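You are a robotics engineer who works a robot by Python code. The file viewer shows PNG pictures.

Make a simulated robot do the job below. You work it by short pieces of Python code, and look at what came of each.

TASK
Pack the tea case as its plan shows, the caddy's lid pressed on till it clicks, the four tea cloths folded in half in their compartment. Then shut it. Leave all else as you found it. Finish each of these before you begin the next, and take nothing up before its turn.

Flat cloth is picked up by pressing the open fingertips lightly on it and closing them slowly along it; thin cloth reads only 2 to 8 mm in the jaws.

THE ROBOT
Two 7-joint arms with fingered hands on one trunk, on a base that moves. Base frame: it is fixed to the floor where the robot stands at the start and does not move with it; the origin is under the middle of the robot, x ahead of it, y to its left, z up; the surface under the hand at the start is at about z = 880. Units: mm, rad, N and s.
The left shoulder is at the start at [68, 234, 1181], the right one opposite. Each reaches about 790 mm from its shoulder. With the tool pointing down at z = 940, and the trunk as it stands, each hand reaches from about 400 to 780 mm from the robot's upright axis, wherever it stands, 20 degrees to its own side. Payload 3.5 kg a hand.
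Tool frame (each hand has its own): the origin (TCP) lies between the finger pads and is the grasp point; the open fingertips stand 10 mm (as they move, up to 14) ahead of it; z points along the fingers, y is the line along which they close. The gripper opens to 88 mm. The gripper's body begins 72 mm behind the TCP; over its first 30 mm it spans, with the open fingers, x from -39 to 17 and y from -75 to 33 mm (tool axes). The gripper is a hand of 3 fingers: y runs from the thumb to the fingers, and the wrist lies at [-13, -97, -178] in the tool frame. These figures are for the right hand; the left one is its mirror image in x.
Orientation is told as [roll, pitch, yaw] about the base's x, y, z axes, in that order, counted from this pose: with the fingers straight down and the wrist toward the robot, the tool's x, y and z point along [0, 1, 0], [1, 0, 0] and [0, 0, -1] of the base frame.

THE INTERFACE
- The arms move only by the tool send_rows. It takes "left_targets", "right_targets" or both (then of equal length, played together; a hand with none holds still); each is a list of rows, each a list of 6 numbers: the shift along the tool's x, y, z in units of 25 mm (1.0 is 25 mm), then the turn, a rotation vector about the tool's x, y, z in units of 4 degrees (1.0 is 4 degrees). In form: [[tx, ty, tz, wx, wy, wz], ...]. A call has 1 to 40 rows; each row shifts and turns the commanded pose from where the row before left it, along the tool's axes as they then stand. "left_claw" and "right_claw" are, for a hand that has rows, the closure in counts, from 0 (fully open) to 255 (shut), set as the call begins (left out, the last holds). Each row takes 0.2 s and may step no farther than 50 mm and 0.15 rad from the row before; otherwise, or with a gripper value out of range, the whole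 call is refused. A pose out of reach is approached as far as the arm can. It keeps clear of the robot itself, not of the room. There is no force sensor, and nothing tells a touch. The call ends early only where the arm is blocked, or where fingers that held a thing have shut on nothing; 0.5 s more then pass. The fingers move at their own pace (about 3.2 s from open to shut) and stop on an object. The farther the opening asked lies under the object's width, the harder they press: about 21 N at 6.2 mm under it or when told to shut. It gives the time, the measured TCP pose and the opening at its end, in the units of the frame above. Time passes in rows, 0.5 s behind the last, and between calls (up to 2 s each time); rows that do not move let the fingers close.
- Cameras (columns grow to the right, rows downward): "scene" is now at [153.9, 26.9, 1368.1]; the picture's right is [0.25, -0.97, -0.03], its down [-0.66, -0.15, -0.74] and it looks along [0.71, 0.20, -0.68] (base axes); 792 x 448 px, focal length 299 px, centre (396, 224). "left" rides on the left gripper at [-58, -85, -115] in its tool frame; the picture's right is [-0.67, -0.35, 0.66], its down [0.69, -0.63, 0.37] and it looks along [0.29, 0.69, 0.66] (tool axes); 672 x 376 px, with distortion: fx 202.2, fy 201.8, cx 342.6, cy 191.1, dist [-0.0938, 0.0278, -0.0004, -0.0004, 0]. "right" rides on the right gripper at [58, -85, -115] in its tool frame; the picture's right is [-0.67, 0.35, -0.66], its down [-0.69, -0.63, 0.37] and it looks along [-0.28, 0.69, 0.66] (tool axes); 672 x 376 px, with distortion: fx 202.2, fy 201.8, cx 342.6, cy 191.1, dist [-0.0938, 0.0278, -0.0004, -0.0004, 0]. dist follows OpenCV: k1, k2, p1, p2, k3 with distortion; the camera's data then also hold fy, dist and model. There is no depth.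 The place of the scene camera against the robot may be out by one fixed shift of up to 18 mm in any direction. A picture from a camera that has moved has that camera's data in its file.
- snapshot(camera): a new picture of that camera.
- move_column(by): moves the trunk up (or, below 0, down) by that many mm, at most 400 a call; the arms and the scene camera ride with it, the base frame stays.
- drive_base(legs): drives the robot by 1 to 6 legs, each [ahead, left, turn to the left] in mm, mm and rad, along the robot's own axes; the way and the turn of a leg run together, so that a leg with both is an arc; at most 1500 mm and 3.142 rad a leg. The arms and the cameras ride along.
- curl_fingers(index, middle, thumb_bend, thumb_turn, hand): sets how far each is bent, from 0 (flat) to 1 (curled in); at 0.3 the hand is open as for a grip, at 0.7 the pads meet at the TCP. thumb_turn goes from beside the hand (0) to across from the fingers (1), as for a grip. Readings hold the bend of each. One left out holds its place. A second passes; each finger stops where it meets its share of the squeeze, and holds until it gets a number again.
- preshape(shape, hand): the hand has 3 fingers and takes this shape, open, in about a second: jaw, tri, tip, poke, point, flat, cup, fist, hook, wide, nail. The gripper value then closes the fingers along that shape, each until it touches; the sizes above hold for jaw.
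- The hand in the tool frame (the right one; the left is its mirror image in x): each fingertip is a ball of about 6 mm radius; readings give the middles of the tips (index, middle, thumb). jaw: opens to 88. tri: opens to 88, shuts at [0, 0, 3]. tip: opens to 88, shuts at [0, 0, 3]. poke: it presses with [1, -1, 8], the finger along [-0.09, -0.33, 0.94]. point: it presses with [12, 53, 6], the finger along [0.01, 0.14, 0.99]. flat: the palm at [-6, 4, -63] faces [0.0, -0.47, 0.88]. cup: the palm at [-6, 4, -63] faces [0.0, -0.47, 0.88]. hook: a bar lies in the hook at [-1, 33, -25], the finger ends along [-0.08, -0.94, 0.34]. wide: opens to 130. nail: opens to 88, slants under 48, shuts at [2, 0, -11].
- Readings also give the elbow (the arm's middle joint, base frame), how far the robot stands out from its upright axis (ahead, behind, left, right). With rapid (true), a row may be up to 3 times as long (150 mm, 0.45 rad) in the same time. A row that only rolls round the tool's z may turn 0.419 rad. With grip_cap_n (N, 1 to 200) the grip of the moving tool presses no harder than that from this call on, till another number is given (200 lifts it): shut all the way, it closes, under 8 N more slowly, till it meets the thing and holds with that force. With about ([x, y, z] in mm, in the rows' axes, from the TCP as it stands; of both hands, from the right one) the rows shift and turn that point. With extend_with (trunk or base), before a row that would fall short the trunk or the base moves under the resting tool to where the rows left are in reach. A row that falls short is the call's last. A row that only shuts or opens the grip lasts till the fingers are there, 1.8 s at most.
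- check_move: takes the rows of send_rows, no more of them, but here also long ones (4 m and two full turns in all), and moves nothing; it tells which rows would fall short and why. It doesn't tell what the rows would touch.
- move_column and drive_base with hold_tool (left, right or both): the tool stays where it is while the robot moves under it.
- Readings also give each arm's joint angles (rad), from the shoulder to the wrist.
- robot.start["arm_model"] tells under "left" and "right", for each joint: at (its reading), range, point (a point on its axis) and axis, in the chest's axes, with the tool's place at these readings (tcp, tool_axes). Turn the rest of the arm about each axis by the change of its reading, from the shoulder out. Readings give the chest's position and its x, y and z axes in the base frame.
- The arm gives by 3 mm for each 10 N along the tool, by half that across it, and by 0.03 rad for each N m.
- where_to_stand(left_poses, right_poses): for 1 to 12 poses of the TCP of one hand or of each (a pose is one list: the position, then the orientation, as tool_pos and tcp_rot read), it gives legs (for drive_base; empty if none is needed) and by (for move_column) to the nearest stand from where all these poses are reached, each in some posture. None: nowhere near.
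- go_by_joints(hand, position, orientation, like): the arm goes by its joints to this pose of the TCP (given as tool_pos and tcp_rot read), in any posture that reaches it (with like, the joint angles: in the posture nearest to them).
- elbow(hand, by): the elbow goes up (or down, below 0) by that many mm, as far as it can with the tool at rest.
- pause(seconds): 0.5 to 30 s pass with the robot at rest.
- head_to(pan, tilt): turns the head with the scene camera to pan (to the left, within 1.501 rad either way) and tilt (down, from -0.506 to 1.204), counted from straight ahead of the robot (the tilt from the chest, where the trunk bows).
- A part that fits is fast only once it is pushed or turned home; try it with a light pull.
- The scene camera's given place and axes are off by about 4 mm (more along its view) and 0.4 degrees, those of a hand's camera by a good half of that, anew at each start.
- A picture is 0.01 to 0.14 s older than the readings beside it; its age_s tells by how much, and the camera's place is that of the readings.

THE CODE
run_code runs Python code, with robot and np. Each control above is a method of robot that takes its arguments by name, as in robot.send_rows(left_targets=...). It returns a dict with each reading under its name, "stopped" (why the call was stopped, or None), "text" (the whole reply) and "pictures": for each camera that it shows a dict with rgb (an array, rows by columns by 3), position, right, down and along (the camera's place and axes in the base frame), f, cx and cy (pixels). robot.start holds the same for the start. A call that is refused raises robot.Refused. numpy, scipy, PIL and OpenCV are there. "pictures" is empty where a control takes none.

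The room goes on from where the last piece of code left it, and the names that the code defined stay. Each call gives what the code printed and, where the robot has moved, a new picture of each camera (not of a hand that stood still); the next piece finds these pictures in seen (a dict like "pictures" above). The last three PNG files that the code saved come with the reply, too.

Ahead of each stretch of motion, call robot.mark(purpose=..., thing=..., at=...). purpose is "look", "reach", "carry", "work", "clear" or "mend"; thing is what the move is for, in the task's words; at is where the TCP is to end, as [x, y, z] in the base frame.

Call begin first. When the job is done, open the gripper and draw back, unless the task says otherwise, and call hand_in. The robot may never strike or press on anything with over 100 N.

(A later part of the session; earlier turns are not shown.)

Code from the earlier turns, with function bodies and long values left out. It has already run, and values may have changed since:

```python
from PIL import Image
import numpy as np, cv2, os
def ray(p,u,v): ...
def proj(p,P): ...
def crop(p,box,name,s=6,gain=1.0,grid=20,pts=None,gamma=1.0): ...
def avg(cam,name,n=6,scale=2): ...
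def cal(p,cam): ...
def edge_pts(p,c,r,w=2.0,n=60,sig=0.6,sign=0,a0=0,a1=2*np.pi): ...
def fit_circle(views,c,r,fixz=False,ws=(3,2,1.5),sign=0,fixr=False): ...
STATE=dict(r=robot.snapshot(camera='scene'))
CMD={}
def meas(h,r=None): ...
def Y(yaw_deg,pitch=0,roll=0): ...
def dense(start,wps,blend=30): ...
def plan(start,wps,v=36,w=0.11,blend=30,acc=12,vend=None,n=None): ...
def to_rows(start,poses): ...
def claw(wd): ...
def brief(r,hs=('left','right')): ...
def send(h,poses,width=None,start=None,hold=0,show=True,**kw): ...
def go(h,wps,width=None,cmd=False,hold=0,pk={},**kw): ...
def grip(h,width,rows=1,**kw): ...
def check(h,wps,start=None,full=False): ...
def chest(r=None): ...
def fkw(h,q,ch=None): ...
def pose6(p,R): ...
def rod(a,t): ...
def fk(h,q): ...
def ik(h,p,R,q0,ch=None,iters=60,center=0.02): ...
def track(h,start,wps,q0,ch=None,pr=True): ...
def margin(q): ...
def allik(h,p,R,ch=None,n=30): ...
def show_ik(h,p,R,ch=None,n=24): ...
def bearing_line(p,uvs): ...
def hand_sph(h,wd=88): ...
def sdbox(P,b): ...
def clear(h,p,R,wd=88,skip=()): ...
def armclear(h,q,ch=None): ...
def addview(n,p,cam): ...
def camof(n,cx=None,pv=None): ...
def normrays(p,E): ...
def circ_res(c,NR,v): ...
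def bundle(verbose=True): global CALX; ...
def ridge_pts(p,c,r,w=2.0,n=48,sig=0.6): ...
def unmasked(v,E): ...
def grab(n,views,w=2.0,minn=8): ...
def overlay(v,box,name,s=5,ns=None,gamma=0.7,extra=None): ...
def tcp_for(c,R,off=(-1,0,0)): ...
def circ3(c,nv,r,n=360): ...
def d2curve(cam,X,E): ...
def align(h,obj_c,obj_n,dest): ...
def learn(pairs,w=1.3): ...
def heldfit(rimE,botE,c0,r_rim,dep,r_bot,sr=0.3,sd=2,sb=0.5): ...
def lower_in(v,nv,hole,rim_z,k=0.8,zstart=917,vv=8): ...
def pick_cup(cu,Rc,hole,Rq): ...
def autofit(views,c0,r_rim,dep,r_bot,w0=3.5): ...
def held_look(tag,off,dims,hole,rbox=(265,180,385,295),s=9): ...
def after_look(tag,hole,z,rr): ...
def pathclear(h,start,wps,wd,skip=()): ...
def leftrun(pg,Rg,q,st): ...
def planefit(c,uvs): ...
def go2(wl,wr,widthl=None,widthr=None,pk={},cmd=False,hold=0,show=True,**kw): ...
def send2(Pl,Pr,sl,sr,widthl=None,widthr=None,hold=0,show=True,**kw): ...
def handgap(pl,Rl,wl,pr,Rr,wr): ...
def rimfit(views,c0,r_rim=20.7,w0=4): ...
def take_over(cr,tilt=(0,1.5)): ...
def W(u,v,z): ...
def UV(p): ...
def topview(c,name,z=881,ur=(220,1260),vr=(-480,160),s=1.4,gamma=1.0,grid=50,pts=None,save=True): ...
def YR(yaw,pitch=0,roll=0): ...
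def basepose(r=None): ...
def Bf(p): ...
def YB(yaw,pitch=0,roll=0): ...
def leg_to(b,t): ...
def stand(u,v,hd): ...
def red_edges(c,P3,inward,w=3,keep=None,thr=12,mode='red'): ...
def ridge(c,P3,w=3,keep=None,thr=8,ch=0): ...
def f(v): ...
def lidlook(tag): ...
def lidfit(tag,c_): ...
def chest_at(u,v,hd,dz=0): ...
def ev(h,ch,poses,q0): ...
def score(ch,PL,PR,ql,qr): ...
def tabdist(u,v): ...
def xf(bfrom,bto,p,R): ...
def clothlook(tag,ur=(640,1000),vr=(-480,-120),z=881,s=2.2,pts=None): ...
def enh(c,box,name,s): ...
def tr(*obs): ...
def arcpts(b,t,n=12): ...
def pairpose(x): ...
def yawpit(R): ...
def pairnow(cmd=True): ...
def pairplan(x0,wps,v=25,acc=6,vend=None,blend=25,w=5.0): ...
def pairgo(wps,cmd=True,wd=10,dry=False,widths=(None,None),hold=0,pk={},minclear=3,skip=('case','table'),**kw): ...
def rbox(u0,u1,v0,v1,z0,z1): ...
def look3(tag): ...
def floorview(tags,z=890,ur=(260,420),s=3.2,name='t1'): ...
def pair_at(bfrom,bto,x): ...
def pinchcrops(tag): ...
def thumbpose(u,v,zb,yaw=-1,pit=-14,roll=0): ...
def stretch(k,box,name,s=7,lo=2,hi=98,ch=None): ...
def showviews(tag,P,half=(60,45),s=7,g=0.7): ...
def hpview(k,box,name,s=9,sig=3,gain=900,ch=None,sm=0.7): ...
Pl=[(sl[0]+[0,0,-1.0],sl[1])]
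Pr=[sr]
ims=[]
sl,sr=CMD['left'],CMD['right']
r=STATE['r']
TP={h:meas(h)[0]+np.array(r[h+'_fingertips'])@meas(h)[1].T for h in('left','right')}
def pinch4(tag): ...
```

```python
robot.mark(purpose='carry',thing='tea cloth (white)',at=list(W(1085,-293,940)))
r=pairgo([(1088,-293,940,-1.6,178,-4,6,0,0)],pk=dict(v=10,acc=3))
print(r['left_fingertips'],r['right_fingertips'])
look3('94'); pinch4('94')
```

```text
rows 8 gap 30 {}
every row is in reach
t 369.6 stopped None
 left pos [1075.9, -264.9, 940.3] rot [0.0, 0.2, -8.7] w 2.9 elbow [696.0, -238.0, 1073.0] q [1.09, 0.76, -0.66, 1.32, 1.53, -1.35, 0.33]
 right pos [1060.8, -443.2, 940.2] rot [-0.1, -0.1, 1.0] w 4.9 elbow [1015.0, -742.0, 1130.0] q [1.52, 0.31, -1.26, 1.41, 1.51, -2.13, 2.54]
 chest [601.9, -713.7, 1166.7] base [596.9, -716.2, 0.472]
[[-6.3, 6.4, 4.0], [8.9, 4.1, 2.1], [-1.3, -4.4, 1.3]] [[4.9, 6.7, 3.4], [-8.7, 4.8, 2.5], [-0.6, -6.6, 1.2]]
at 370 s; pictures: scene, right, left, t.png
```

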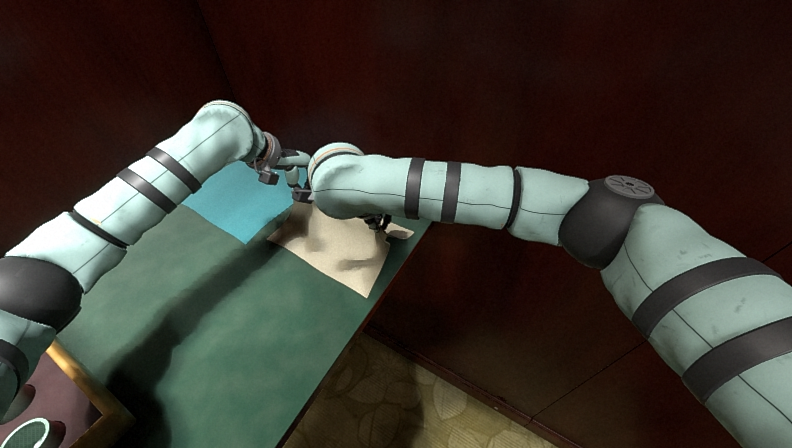

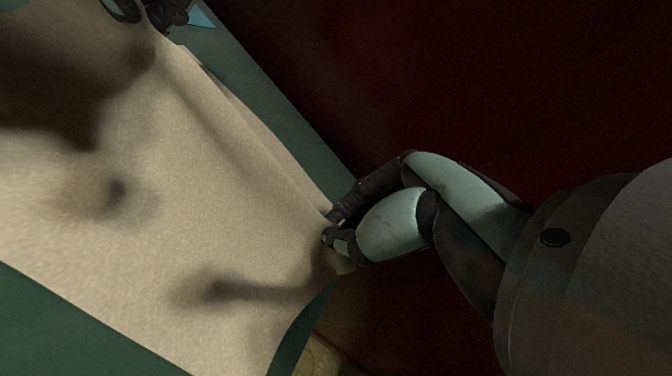

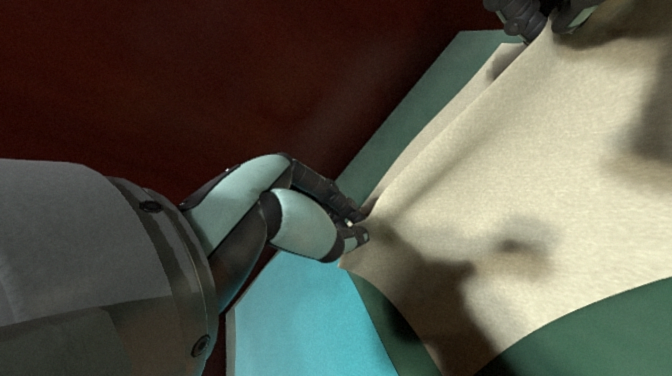

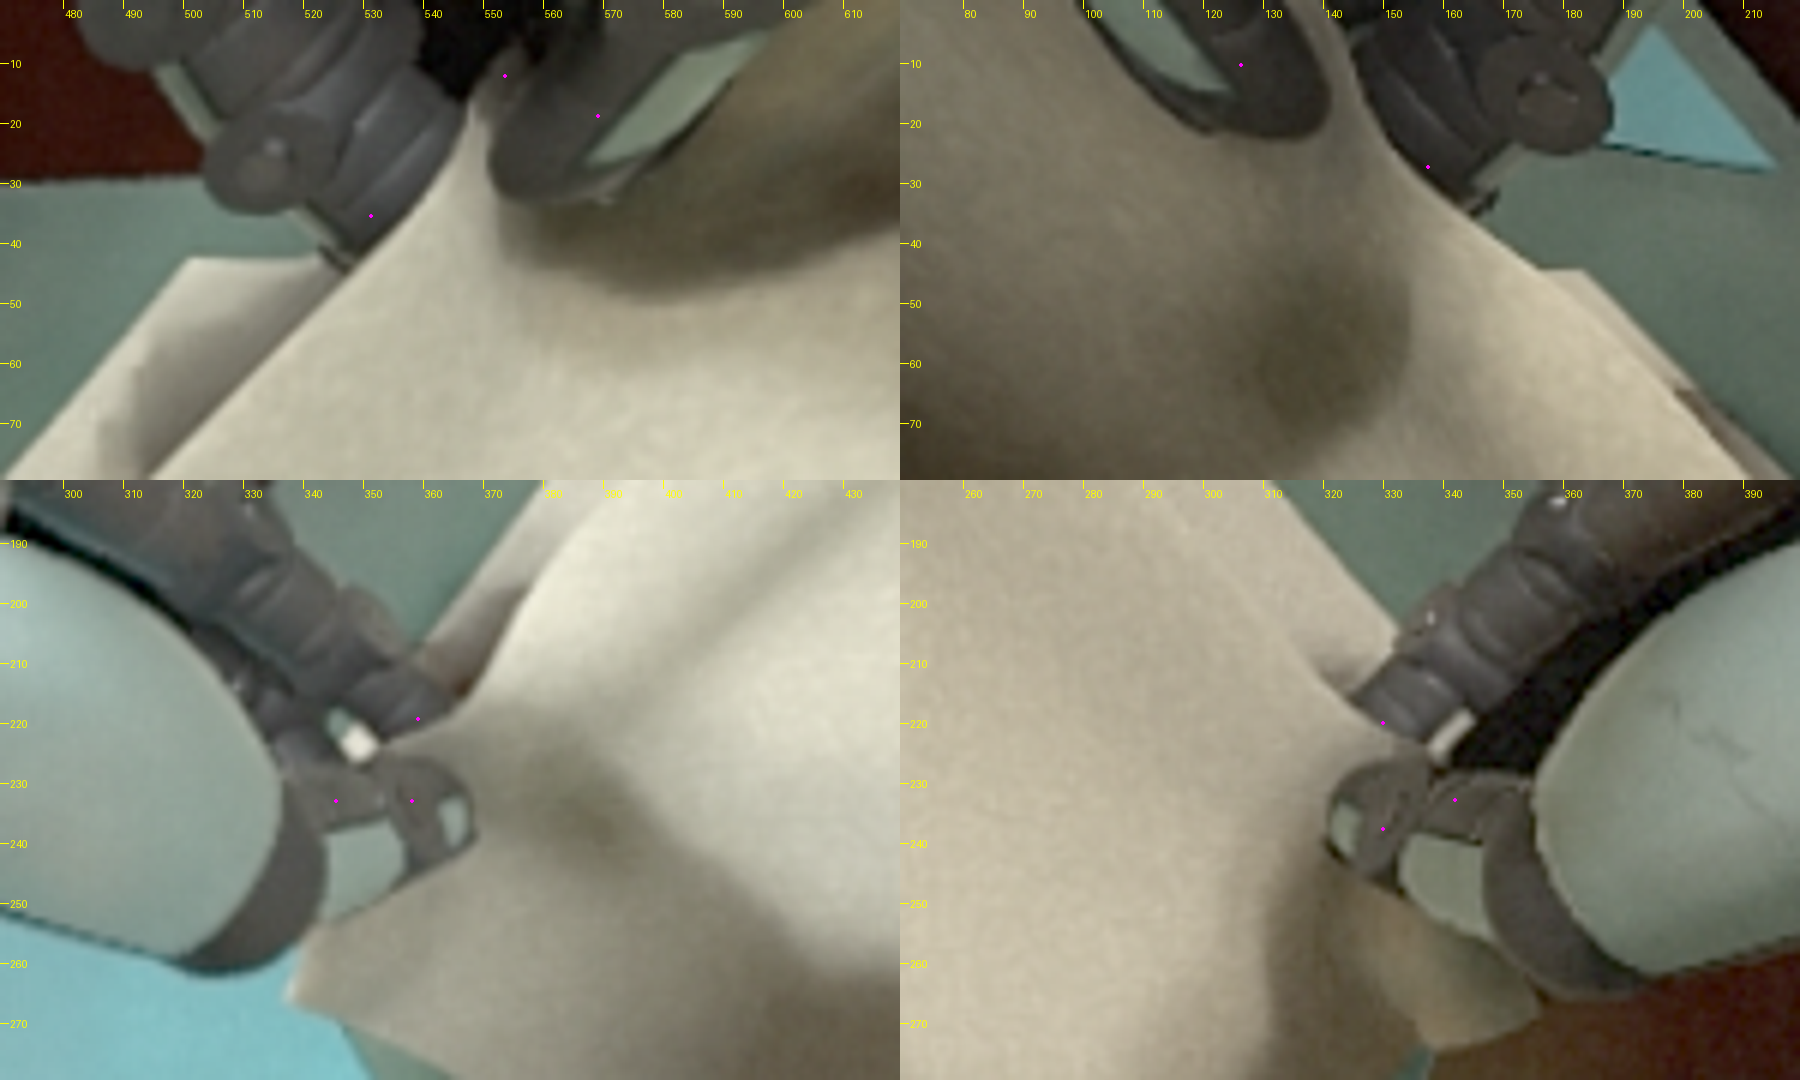

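```python
robot.mark(purpose='carry',thing='tea cloth (white)',at=list(W(1083,-290,1115)))
r=pairgo([(1083,-290,1115,-0.5,179,-2,10,-14,0)],pk=dict(v=20,acc=4))
print(r['left_fingertips'],r['right_fingertips'])
look3('95')
for k in 'HLR':
    c=camof(k+'95'); Image.fromarray(np.clip(255*(c['rgb']/255.)**0.6,0,255).astype('uint8')).resize((c['rgb'].shape[1]*2,c['rgb'].shape[0]*2),Image.LANCZOS).save(k+'.png')
```

```text
rows 13 gap 30 {}
every row is in reach
t 372.8 stopped None
 left pos [1068.6, -261.6, 1116.0] rot [-0.1, -13.9, -5.9] w 2.9 elbow [678.0, -210.0, 1136.0] q [1.23, 0.94, -0.52, 1.52, 1.65, -1.41, 0.51]
 right pos [1057.5, -440.5, 1116.1] rot [0.2, -13.8, 6.0] w 4.9 elbow [1014.0, -741.0, 1238.0] q [1.84, 0.4, -1.2, 1.54, 1.77, -2.4, 2.63]
 chest [601.7, -713.6, 1166.1] base [596.9, -716.2, 0.472]
[[-6.3, 6.4, 4.0], [8.9, 4.1, 2.1], [-1.3, -4.4, 1.3]] [[4.9, 6.7, 3.4], [-8.7, 4.8, 2.5], [-0.4, -5.7, 1.0]]
at 374 s; pictures: scene, right, left, H.png, L.png, R.png
```

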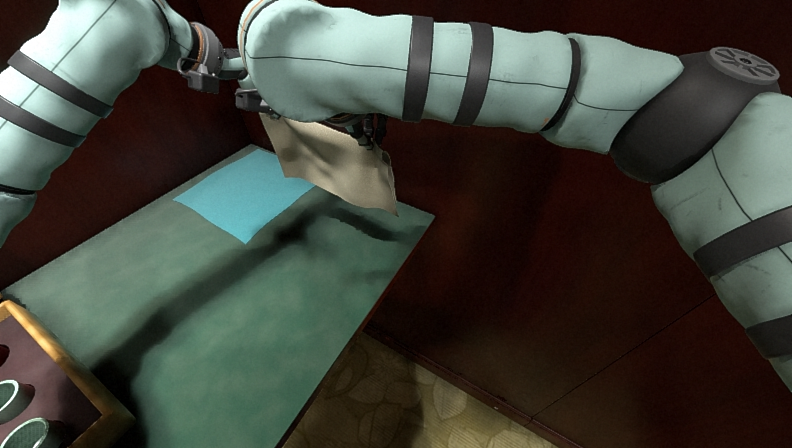

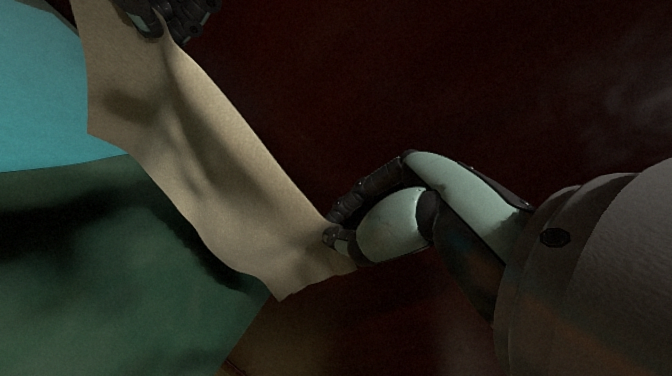

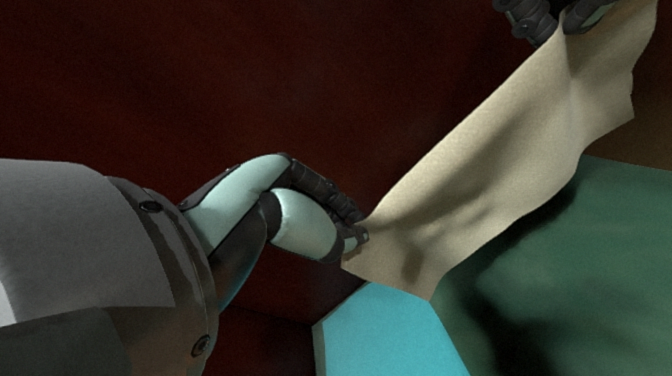

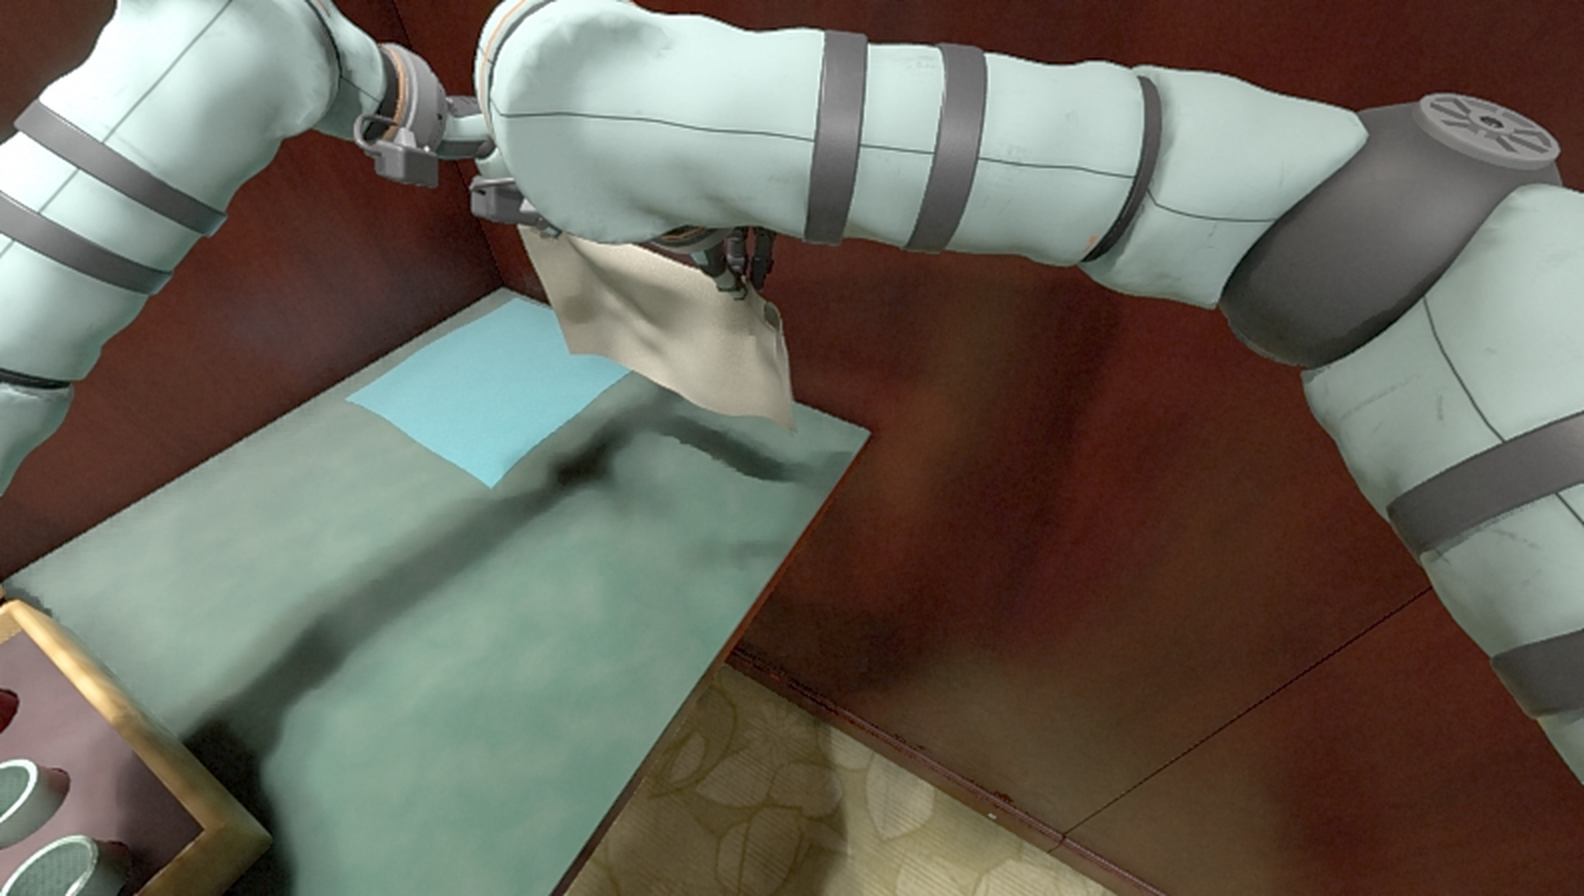

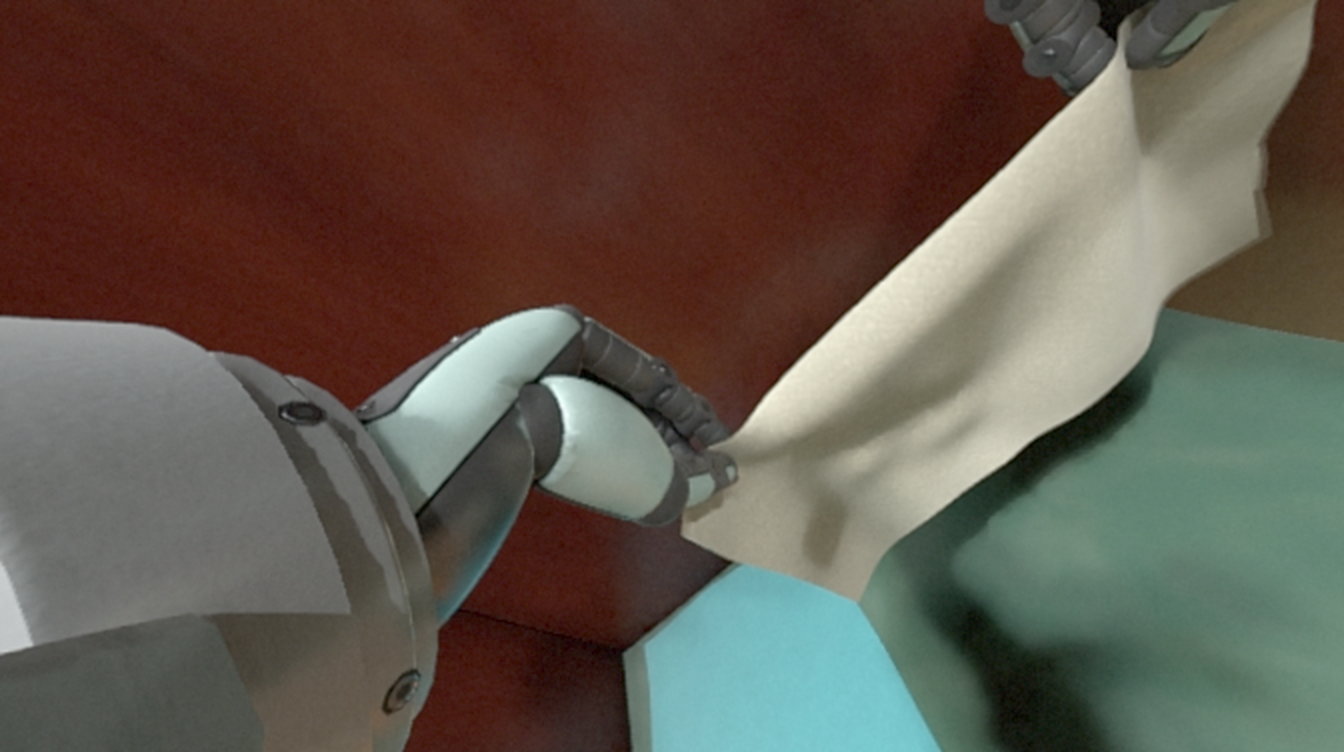

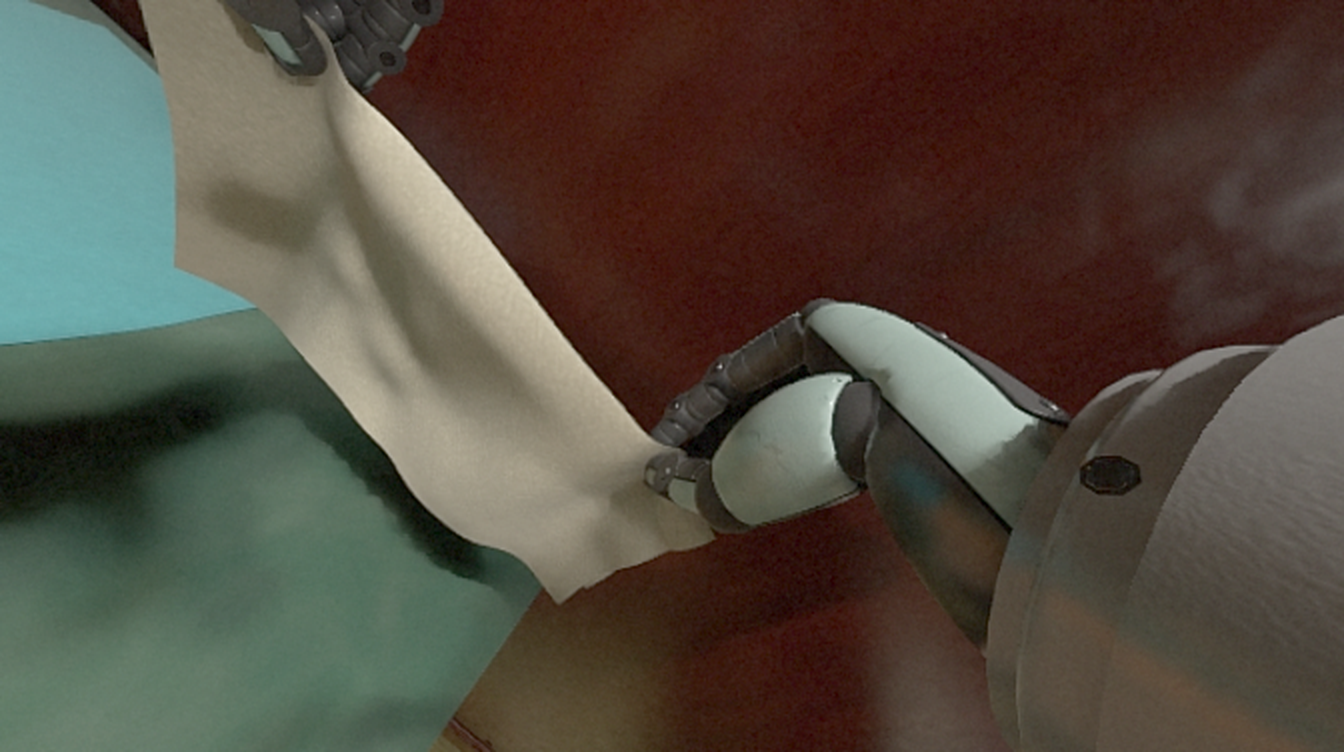

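```python
for k,cam in(('L','left'),('R','right'),('H','scene')): a=avg(cam,k.lower()+'95',8,0); addview(k+'95',a,cam)
print('left near',tr(('L95',430.5,300.5),('R95',87.5,133),('H95',285.5,176)))
print('right a',tr(('L95',629,118.5),('R95',279.5,301),('H95',396.5,215)))
print('right b',tr(('L95',635,117.5),('R95',279.5,301)))
print('mid',tr(('L95',516,221),('R95',196,229)))
crop(camof('H95'),(250,100,410,230),'H',s=8,gamma=0.6,grid=10)
crop(camof('L95'),(560,0,672,190),'L',s=6,gamma=0.6,grid=10)
crop(camof('R95'),(230,220,380,320),'R',s=8,gamma=0.5,grid=10)
```

```text
left near (array([1066.9, -183.7,  988.9]), [2.7, 0.9, 2.4])
right a (array([1085.9, -421.7,  986.5]), [1.2, 0.5, 0.8])
right b (array([1083.4, -421. ,  988.5]), [1.5, 1.5])
mid (array([1083.9, -302.3,  970.3]), [1.7, 1.7])
at 374 s; pictures: H.png, L.png, R.png
```

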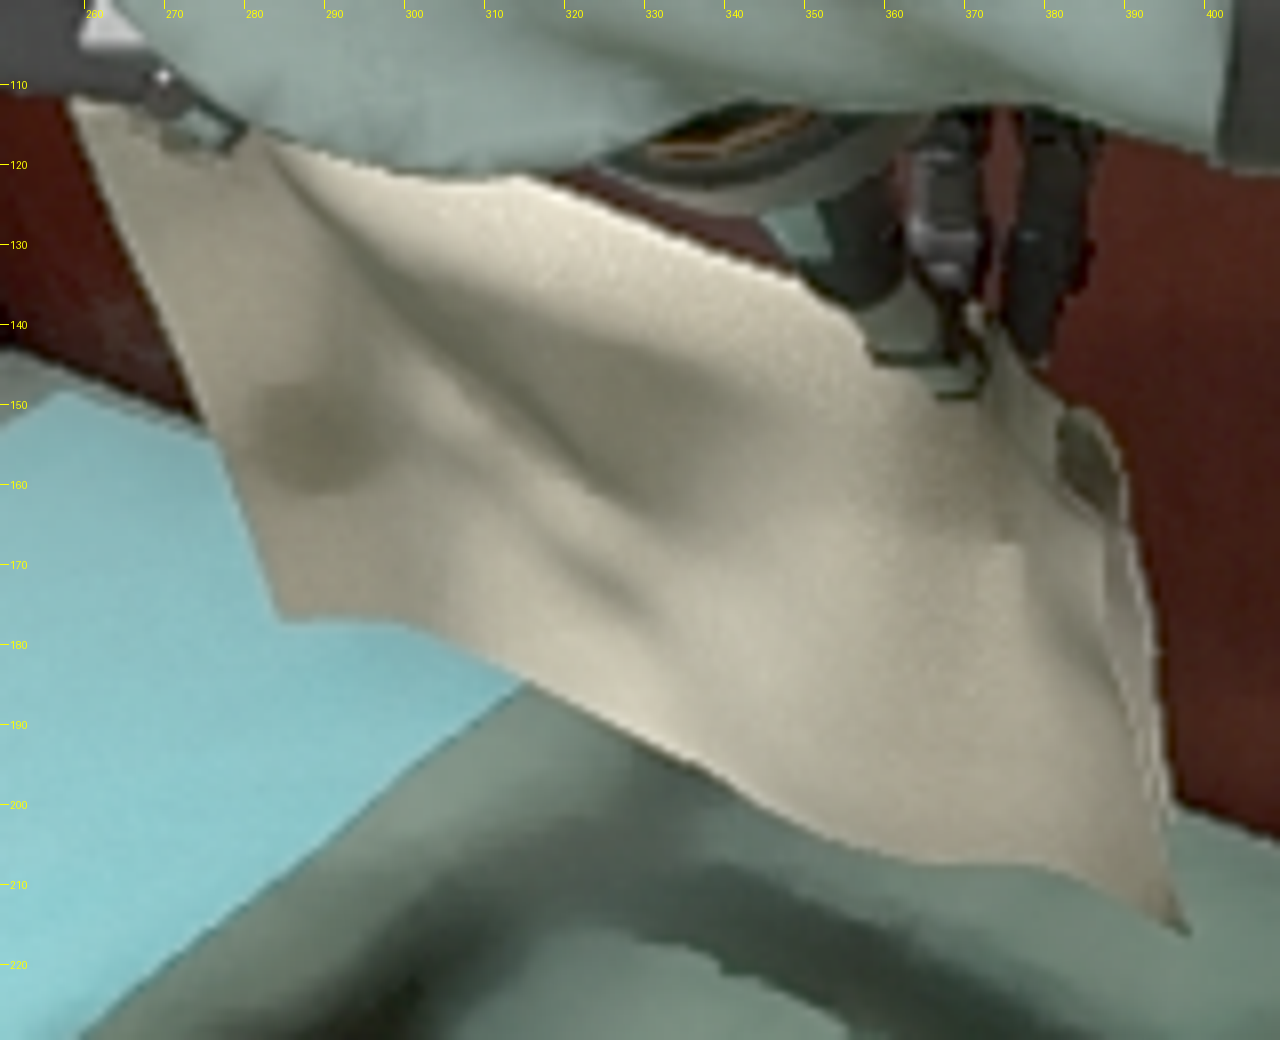

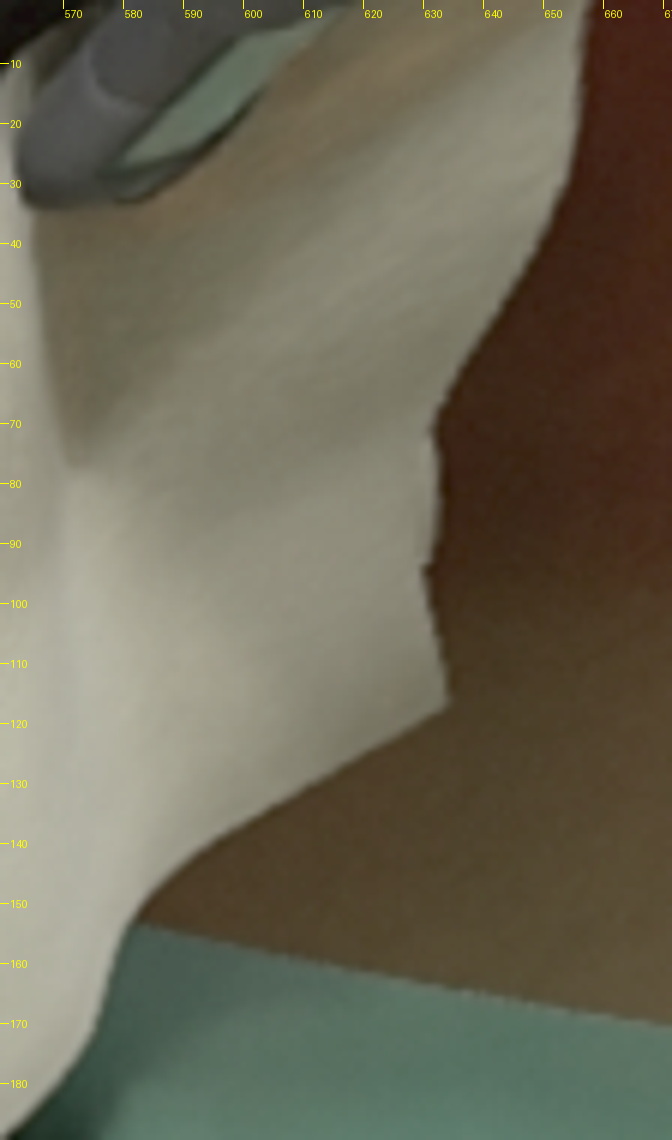

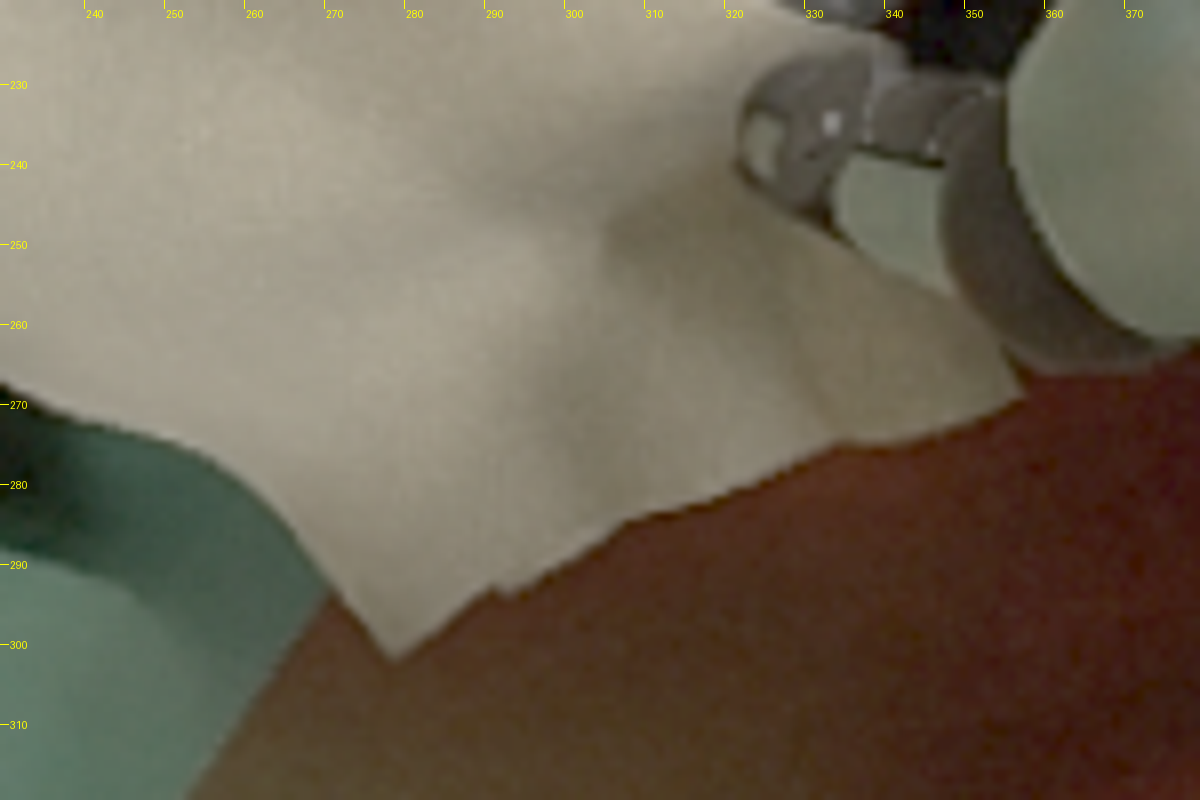

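```python
print('right far',tr(('L95',630,95),('R95',292,294),('H95',396,202)))
b0=basepose(); Q=stand(-30,-545,30); M1=stand(205,-688,30.4)
legs=[leg_to(b0,M1),leg_to(M1,Q)]; print(legs)
for a,b in ((b0,M1),(M1,Q)): print(min(tabdist(*UV(np.r_[q[:2],0])[:2]) for q in arcpts(a,b,30)))
xq=pair_at(b0,Q,pairnow(False)); print(xq.round(1))
mm={}
for a,b in ((b0,M1),(M1,Q)):
    for q in arcpts(a,b,15):
        for h in('left','right'):
            p,R=xf(b0,q,*meas(h))
            for k,x_ in clear(h,p,R,10,('table',)).items(): mm[k]=min(mm.get(k,1e9),x_)
print(mm)
robot.mark(purpose='carry',thing='tea cloth (white)',at=list(W(*xq[:3])))
r=robot.drive_base(legs=legs); STATE['r']=r; print(r['text'].split('\n')[0]); brief(r)
CMD['left']=meas('left'); CMD['right']=meas('right'); print(pairnow(False).round(1))
look3('96')
```

```text
right far (array([1085.7, -419.8, 1014.6]), [1.5, 0.6, 1.8])
[[-375.84613756944856, 212.1686520170577, 0.0018568919164604347], [-131.1729924746931, 241.80147518346143, -0.006981317007977328]]
238.2081895565932
239.13421162554098
[ 416.7 -156.3 1116.    -0.6  179.2   -2.4    9.6  -13.9   -0.1]
{'lid': 76.8, 'handle': 117.3, 'case': 175.6, 'wall': 188.4, 'back': 116.9, 'pot': 134.0, 'w_near': 212.9, 'w_div': 179.9, 'w_front': 176.0, 'w_rear': 196.5}
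t: 378.7
t 378.7 stopped None
 left pos [409.9, -89.1, 1115.8] rot [-0.2, -14.0, -6.1] w 2.9 elbow [20.0, -37.0, 1135.0] q [1.23, 0.94, -0.52, 1.52, 1.65, -1.41, 0.51]
 right pos [397.8, -268.0, 1116.0] rot [-0.2, -14.2, 5.9] w 4.9 elbow [354.0, -569.0, 1239.0] q [1.85, 0.4, -1.21, 1.54, 1.77, -2.41, 2.63]
 chest [-58.1, -539.9, 1166.1] base [-65.7, -547.3, 0.473]
[ 413.3 -155.4 1115.9   -0.6  179.3   -2.2    9.8  -14.1   -0.2]
at 380 s; pictures: scene, right, left
```

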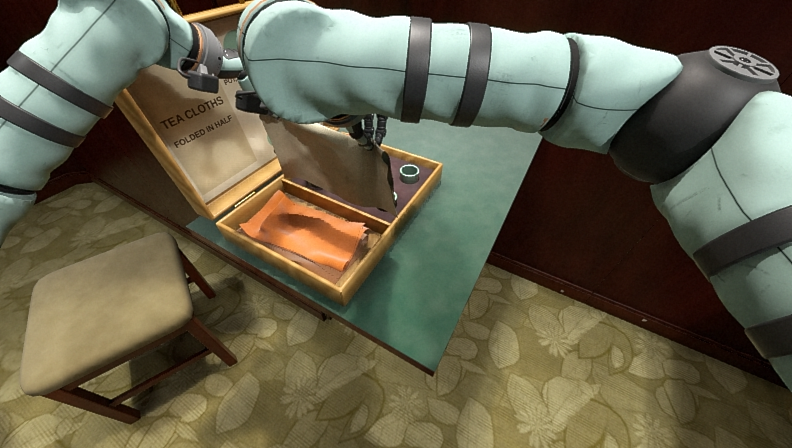

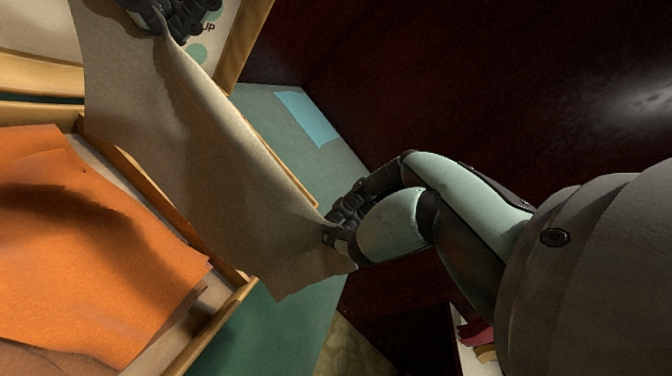

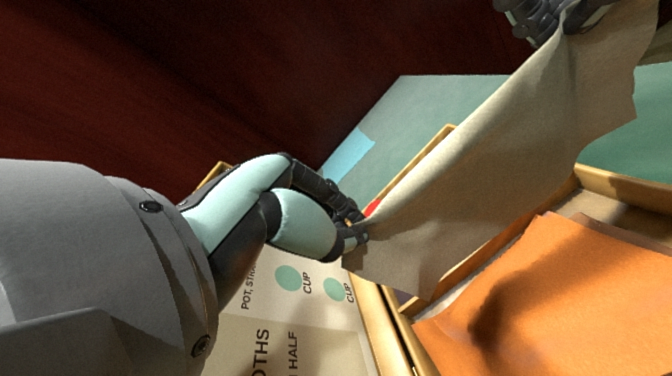

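```python
for k,cam in(('L','left'),('R','right'),('H','scene')): a=avg(cam,k.lower()+'96',6,0); addview(k+'96',a,cam)
crop(camof('L96'),(400,100,660,320),'L',s=5,gamma=0.6,grid=20)
crop(camof('R96'),(60,100,320,320),'R',s=5,gamma=0.5,grid=20)
crop(camof('H96'),(225,140,425,300),'H',s=6,gamma=0.6,grid=10)
```

```text
at 380 s; pictures: L.png, R.png, H.png
```

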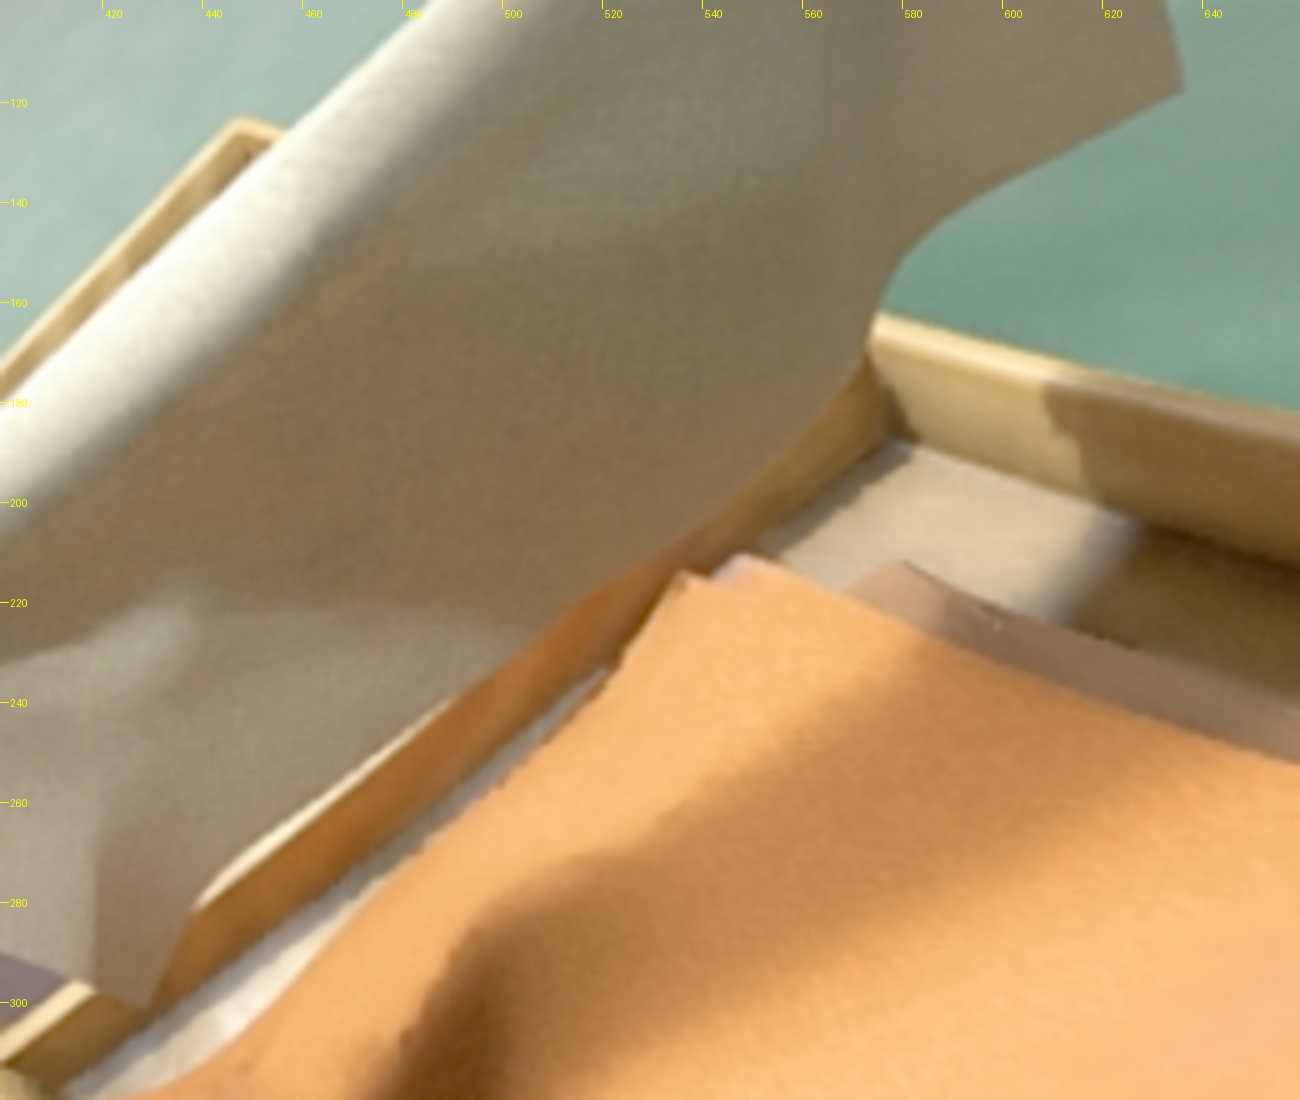

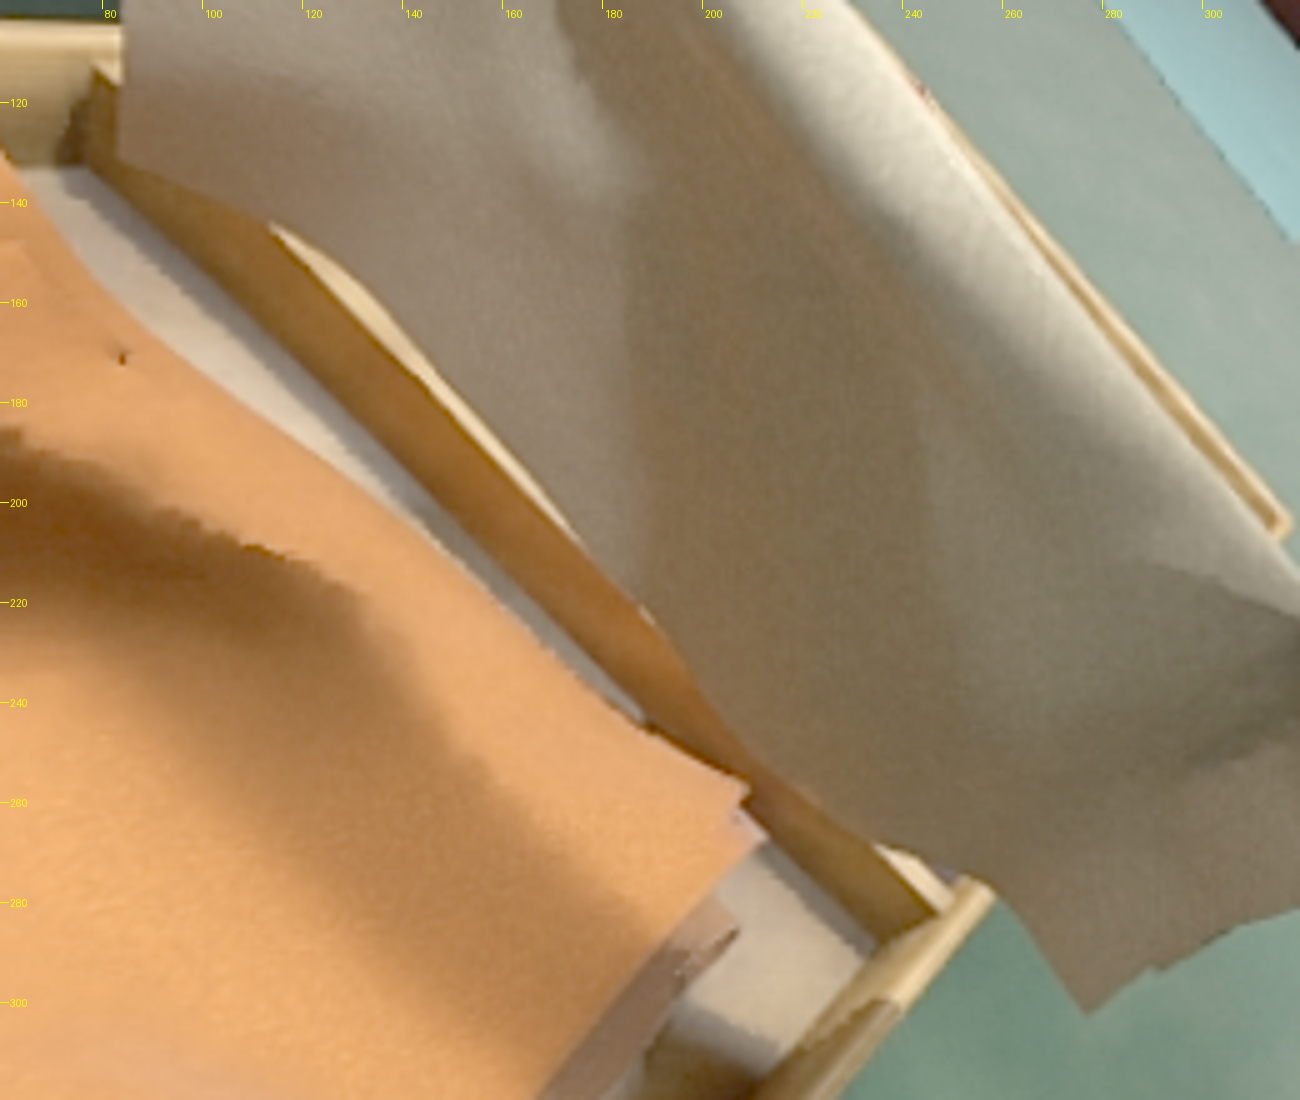

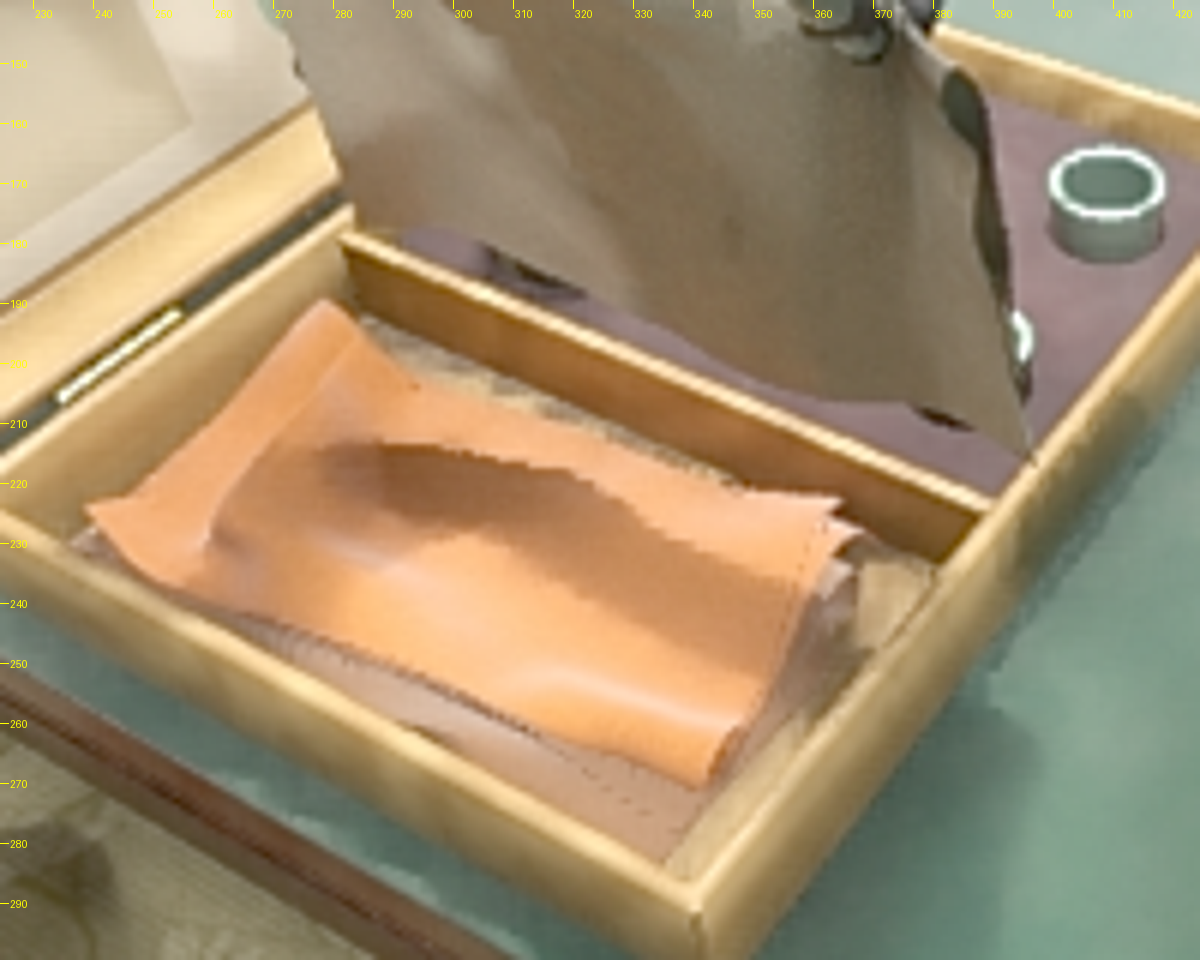

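```python
def rayd(c,u,v):
    d=ray(c,u,v); d=np.array(d[1] if isinstance(d,tuple) else d,float); return d/np.linalg.norm(d)
def curve3d(ka,pa,kb,pb,n=300):
    ca,cb=camof(ka),camof(kb); pb=np.array(pb,float); s=np.r_[0,np.cumsum(np.linalg.norm(np.diff(pb,axis=0),axis=1))]; ss=np.linspace(0,s[-1],n)
    B=np.stack([np.interp(ss,s,pb[:,0]),np.interp(ss,s,pb[:,1])],1); out=[]
    for u,v in pa:
        d=rayd(ca,u,v); T=np.linspace(60,900,1700); P_=ca['position']+T[:,None]*d; q=proj(cb,P_)
        D=np.linalg.norm(q[:,None]-B[None],axis=2).min(1); i=D.argmin(); out.append(np.r_[UV(P_[i]),D[i]])
    return np.array(out)
eR=[(83,131),(100,138),(115,144),(132,155),(150,178),(175,205),(192,226),(205,246),(220,260),(238,268),(256,276),(266,287),(277,302)]
eL=[(429,300),(438,280),(446,272),(470,254),(490,239),(515,220),(540,203),(560,187),(572,172),(576,160),(583,147),(600,136),(636,118)]
eH=[(284,176),(298,177),(315,185),(330,193),(345,202),(360,206),(376,207),(388,211),(397,216)]
np.set_printoptions(suppress=True,linewidth=150)
print(curve3d('R96',eR,'H96',eH).round(0)); print(curve3d('L96',eL,'H96',eH).round(0))
print('divider ends',tr(('H96',282.5,178.5),('R96',79,113)),tr(('H96',388.5,223.5),('R96',249,281)))
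print('orange r corner',tr(('H96',364.5,222.5),('R96',209.5,257),('L96',535,213.5)), 'B',tr(('H96',283.5,194),('R96',63,148)))
```

```text
[[ 400.  -49.  990.    1.]
 [ 406.  -57.  989.    0.]
 [ 413.  -63.  986.    0.]
 [ 419.  -75.  982.    0.]
 [ 414. -106.  987.    0.]
 [ 419. -138.  976.    0.]
 [ 420. -164.  969.    0.]
 [ 411. -190.  978.    0.]
 [ 409. -211.  984.    0.]
 [ 417. -230.  982.    0.]
 [ 425. -251.  982.    0.]
 [ 421. -267.  987.    0.]
 [ 413. -284.  996.    0.]]
[[ 400.  -48.  989.    1.]
 [ 410.  -69.  990.    0.]
 [ 409.  -81.  994.    0.]
 [ 409. -112.  991.    0.]
 [ 410. -136.  987.    0.]
 [ 414. -167.  977.    0.]
 [ 410. -193.  979.    0.]
 [ 407. -212.  986.    0.]
 [ 410. -228.  988.    0.]
 [ 416. -241.  987.    0.]
 [ 423. -256.  984.    0.]
 [ 419. -266.  990.    0.]
 [ 407. -275. 1003.    0.]]
divider ends (array([438.6,  14.3, 933.7]), [1.7, 1.7]) (array([ 441.6, -258.5,  931.2]), [0.0, 0.0])
orange r corner (array([ 439.6, -201.8,  906. ]), [0.7, 1.2, 1.0]) B (array([405.4, -22.8, 929.8]), [0.3, 0.3])
at 380 s; pictures: none, as the robot has not moved
```

```python
robot.mark(purpose='carry',thing='tea cloth (white)',at=list(W(328,-115,924)))
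r=pairgo([(431,-115,1075,-2,179,-1,12,-14,0,12),(430,-115,1046,-2,179,-1,12,-14,0,6),(413,-115,1024,-1.5,179,-1,12,-14,0,6),(409,-115,1004,-1,179,-1,12,-14,0)],pk=dict(v=10,acc=3))
look3('97')
crop(camof('L97'),(330,60,670,376),'L',s=4,gamma=0.6,grid=20)
crop(camof('R97'),(20,20,380,376),'R',s=4,gamma=0.5,grid=20)
crop(camof('H97'),(225,160,425,300),'H',s=6,gamma=0.6,grid=10)
```

```text
rows 17 gap 40 {'lid': 23.2, 'pot': 50.8}
every row is in reach
t 383.9 stopped None
 left pos [409.5, -50.3, 1003.5] rot [-0.2, -14.0, -5.5] w 2.9 elbow [-4.0, -41.0, 1076.0] q [1.0, 0.9, -0.49, 1.45, 1.52, -1.18, 0.26]
 right pos [396.5, -228.4, 1003.5] rot [-0.1, -13.7, 7.7] w 4.9 elbow [339.0, -539.0, 1162.0] q [1.66, 0.22, -1.28, 1.38, 1.4, -2.18, 2.5]
 chest [-56.7, -540.8, 1166.1] base [-65.5, -547.4, 0.473]
at 384 s; pictures: scene, right, left, L.png, R.png, H.png
```

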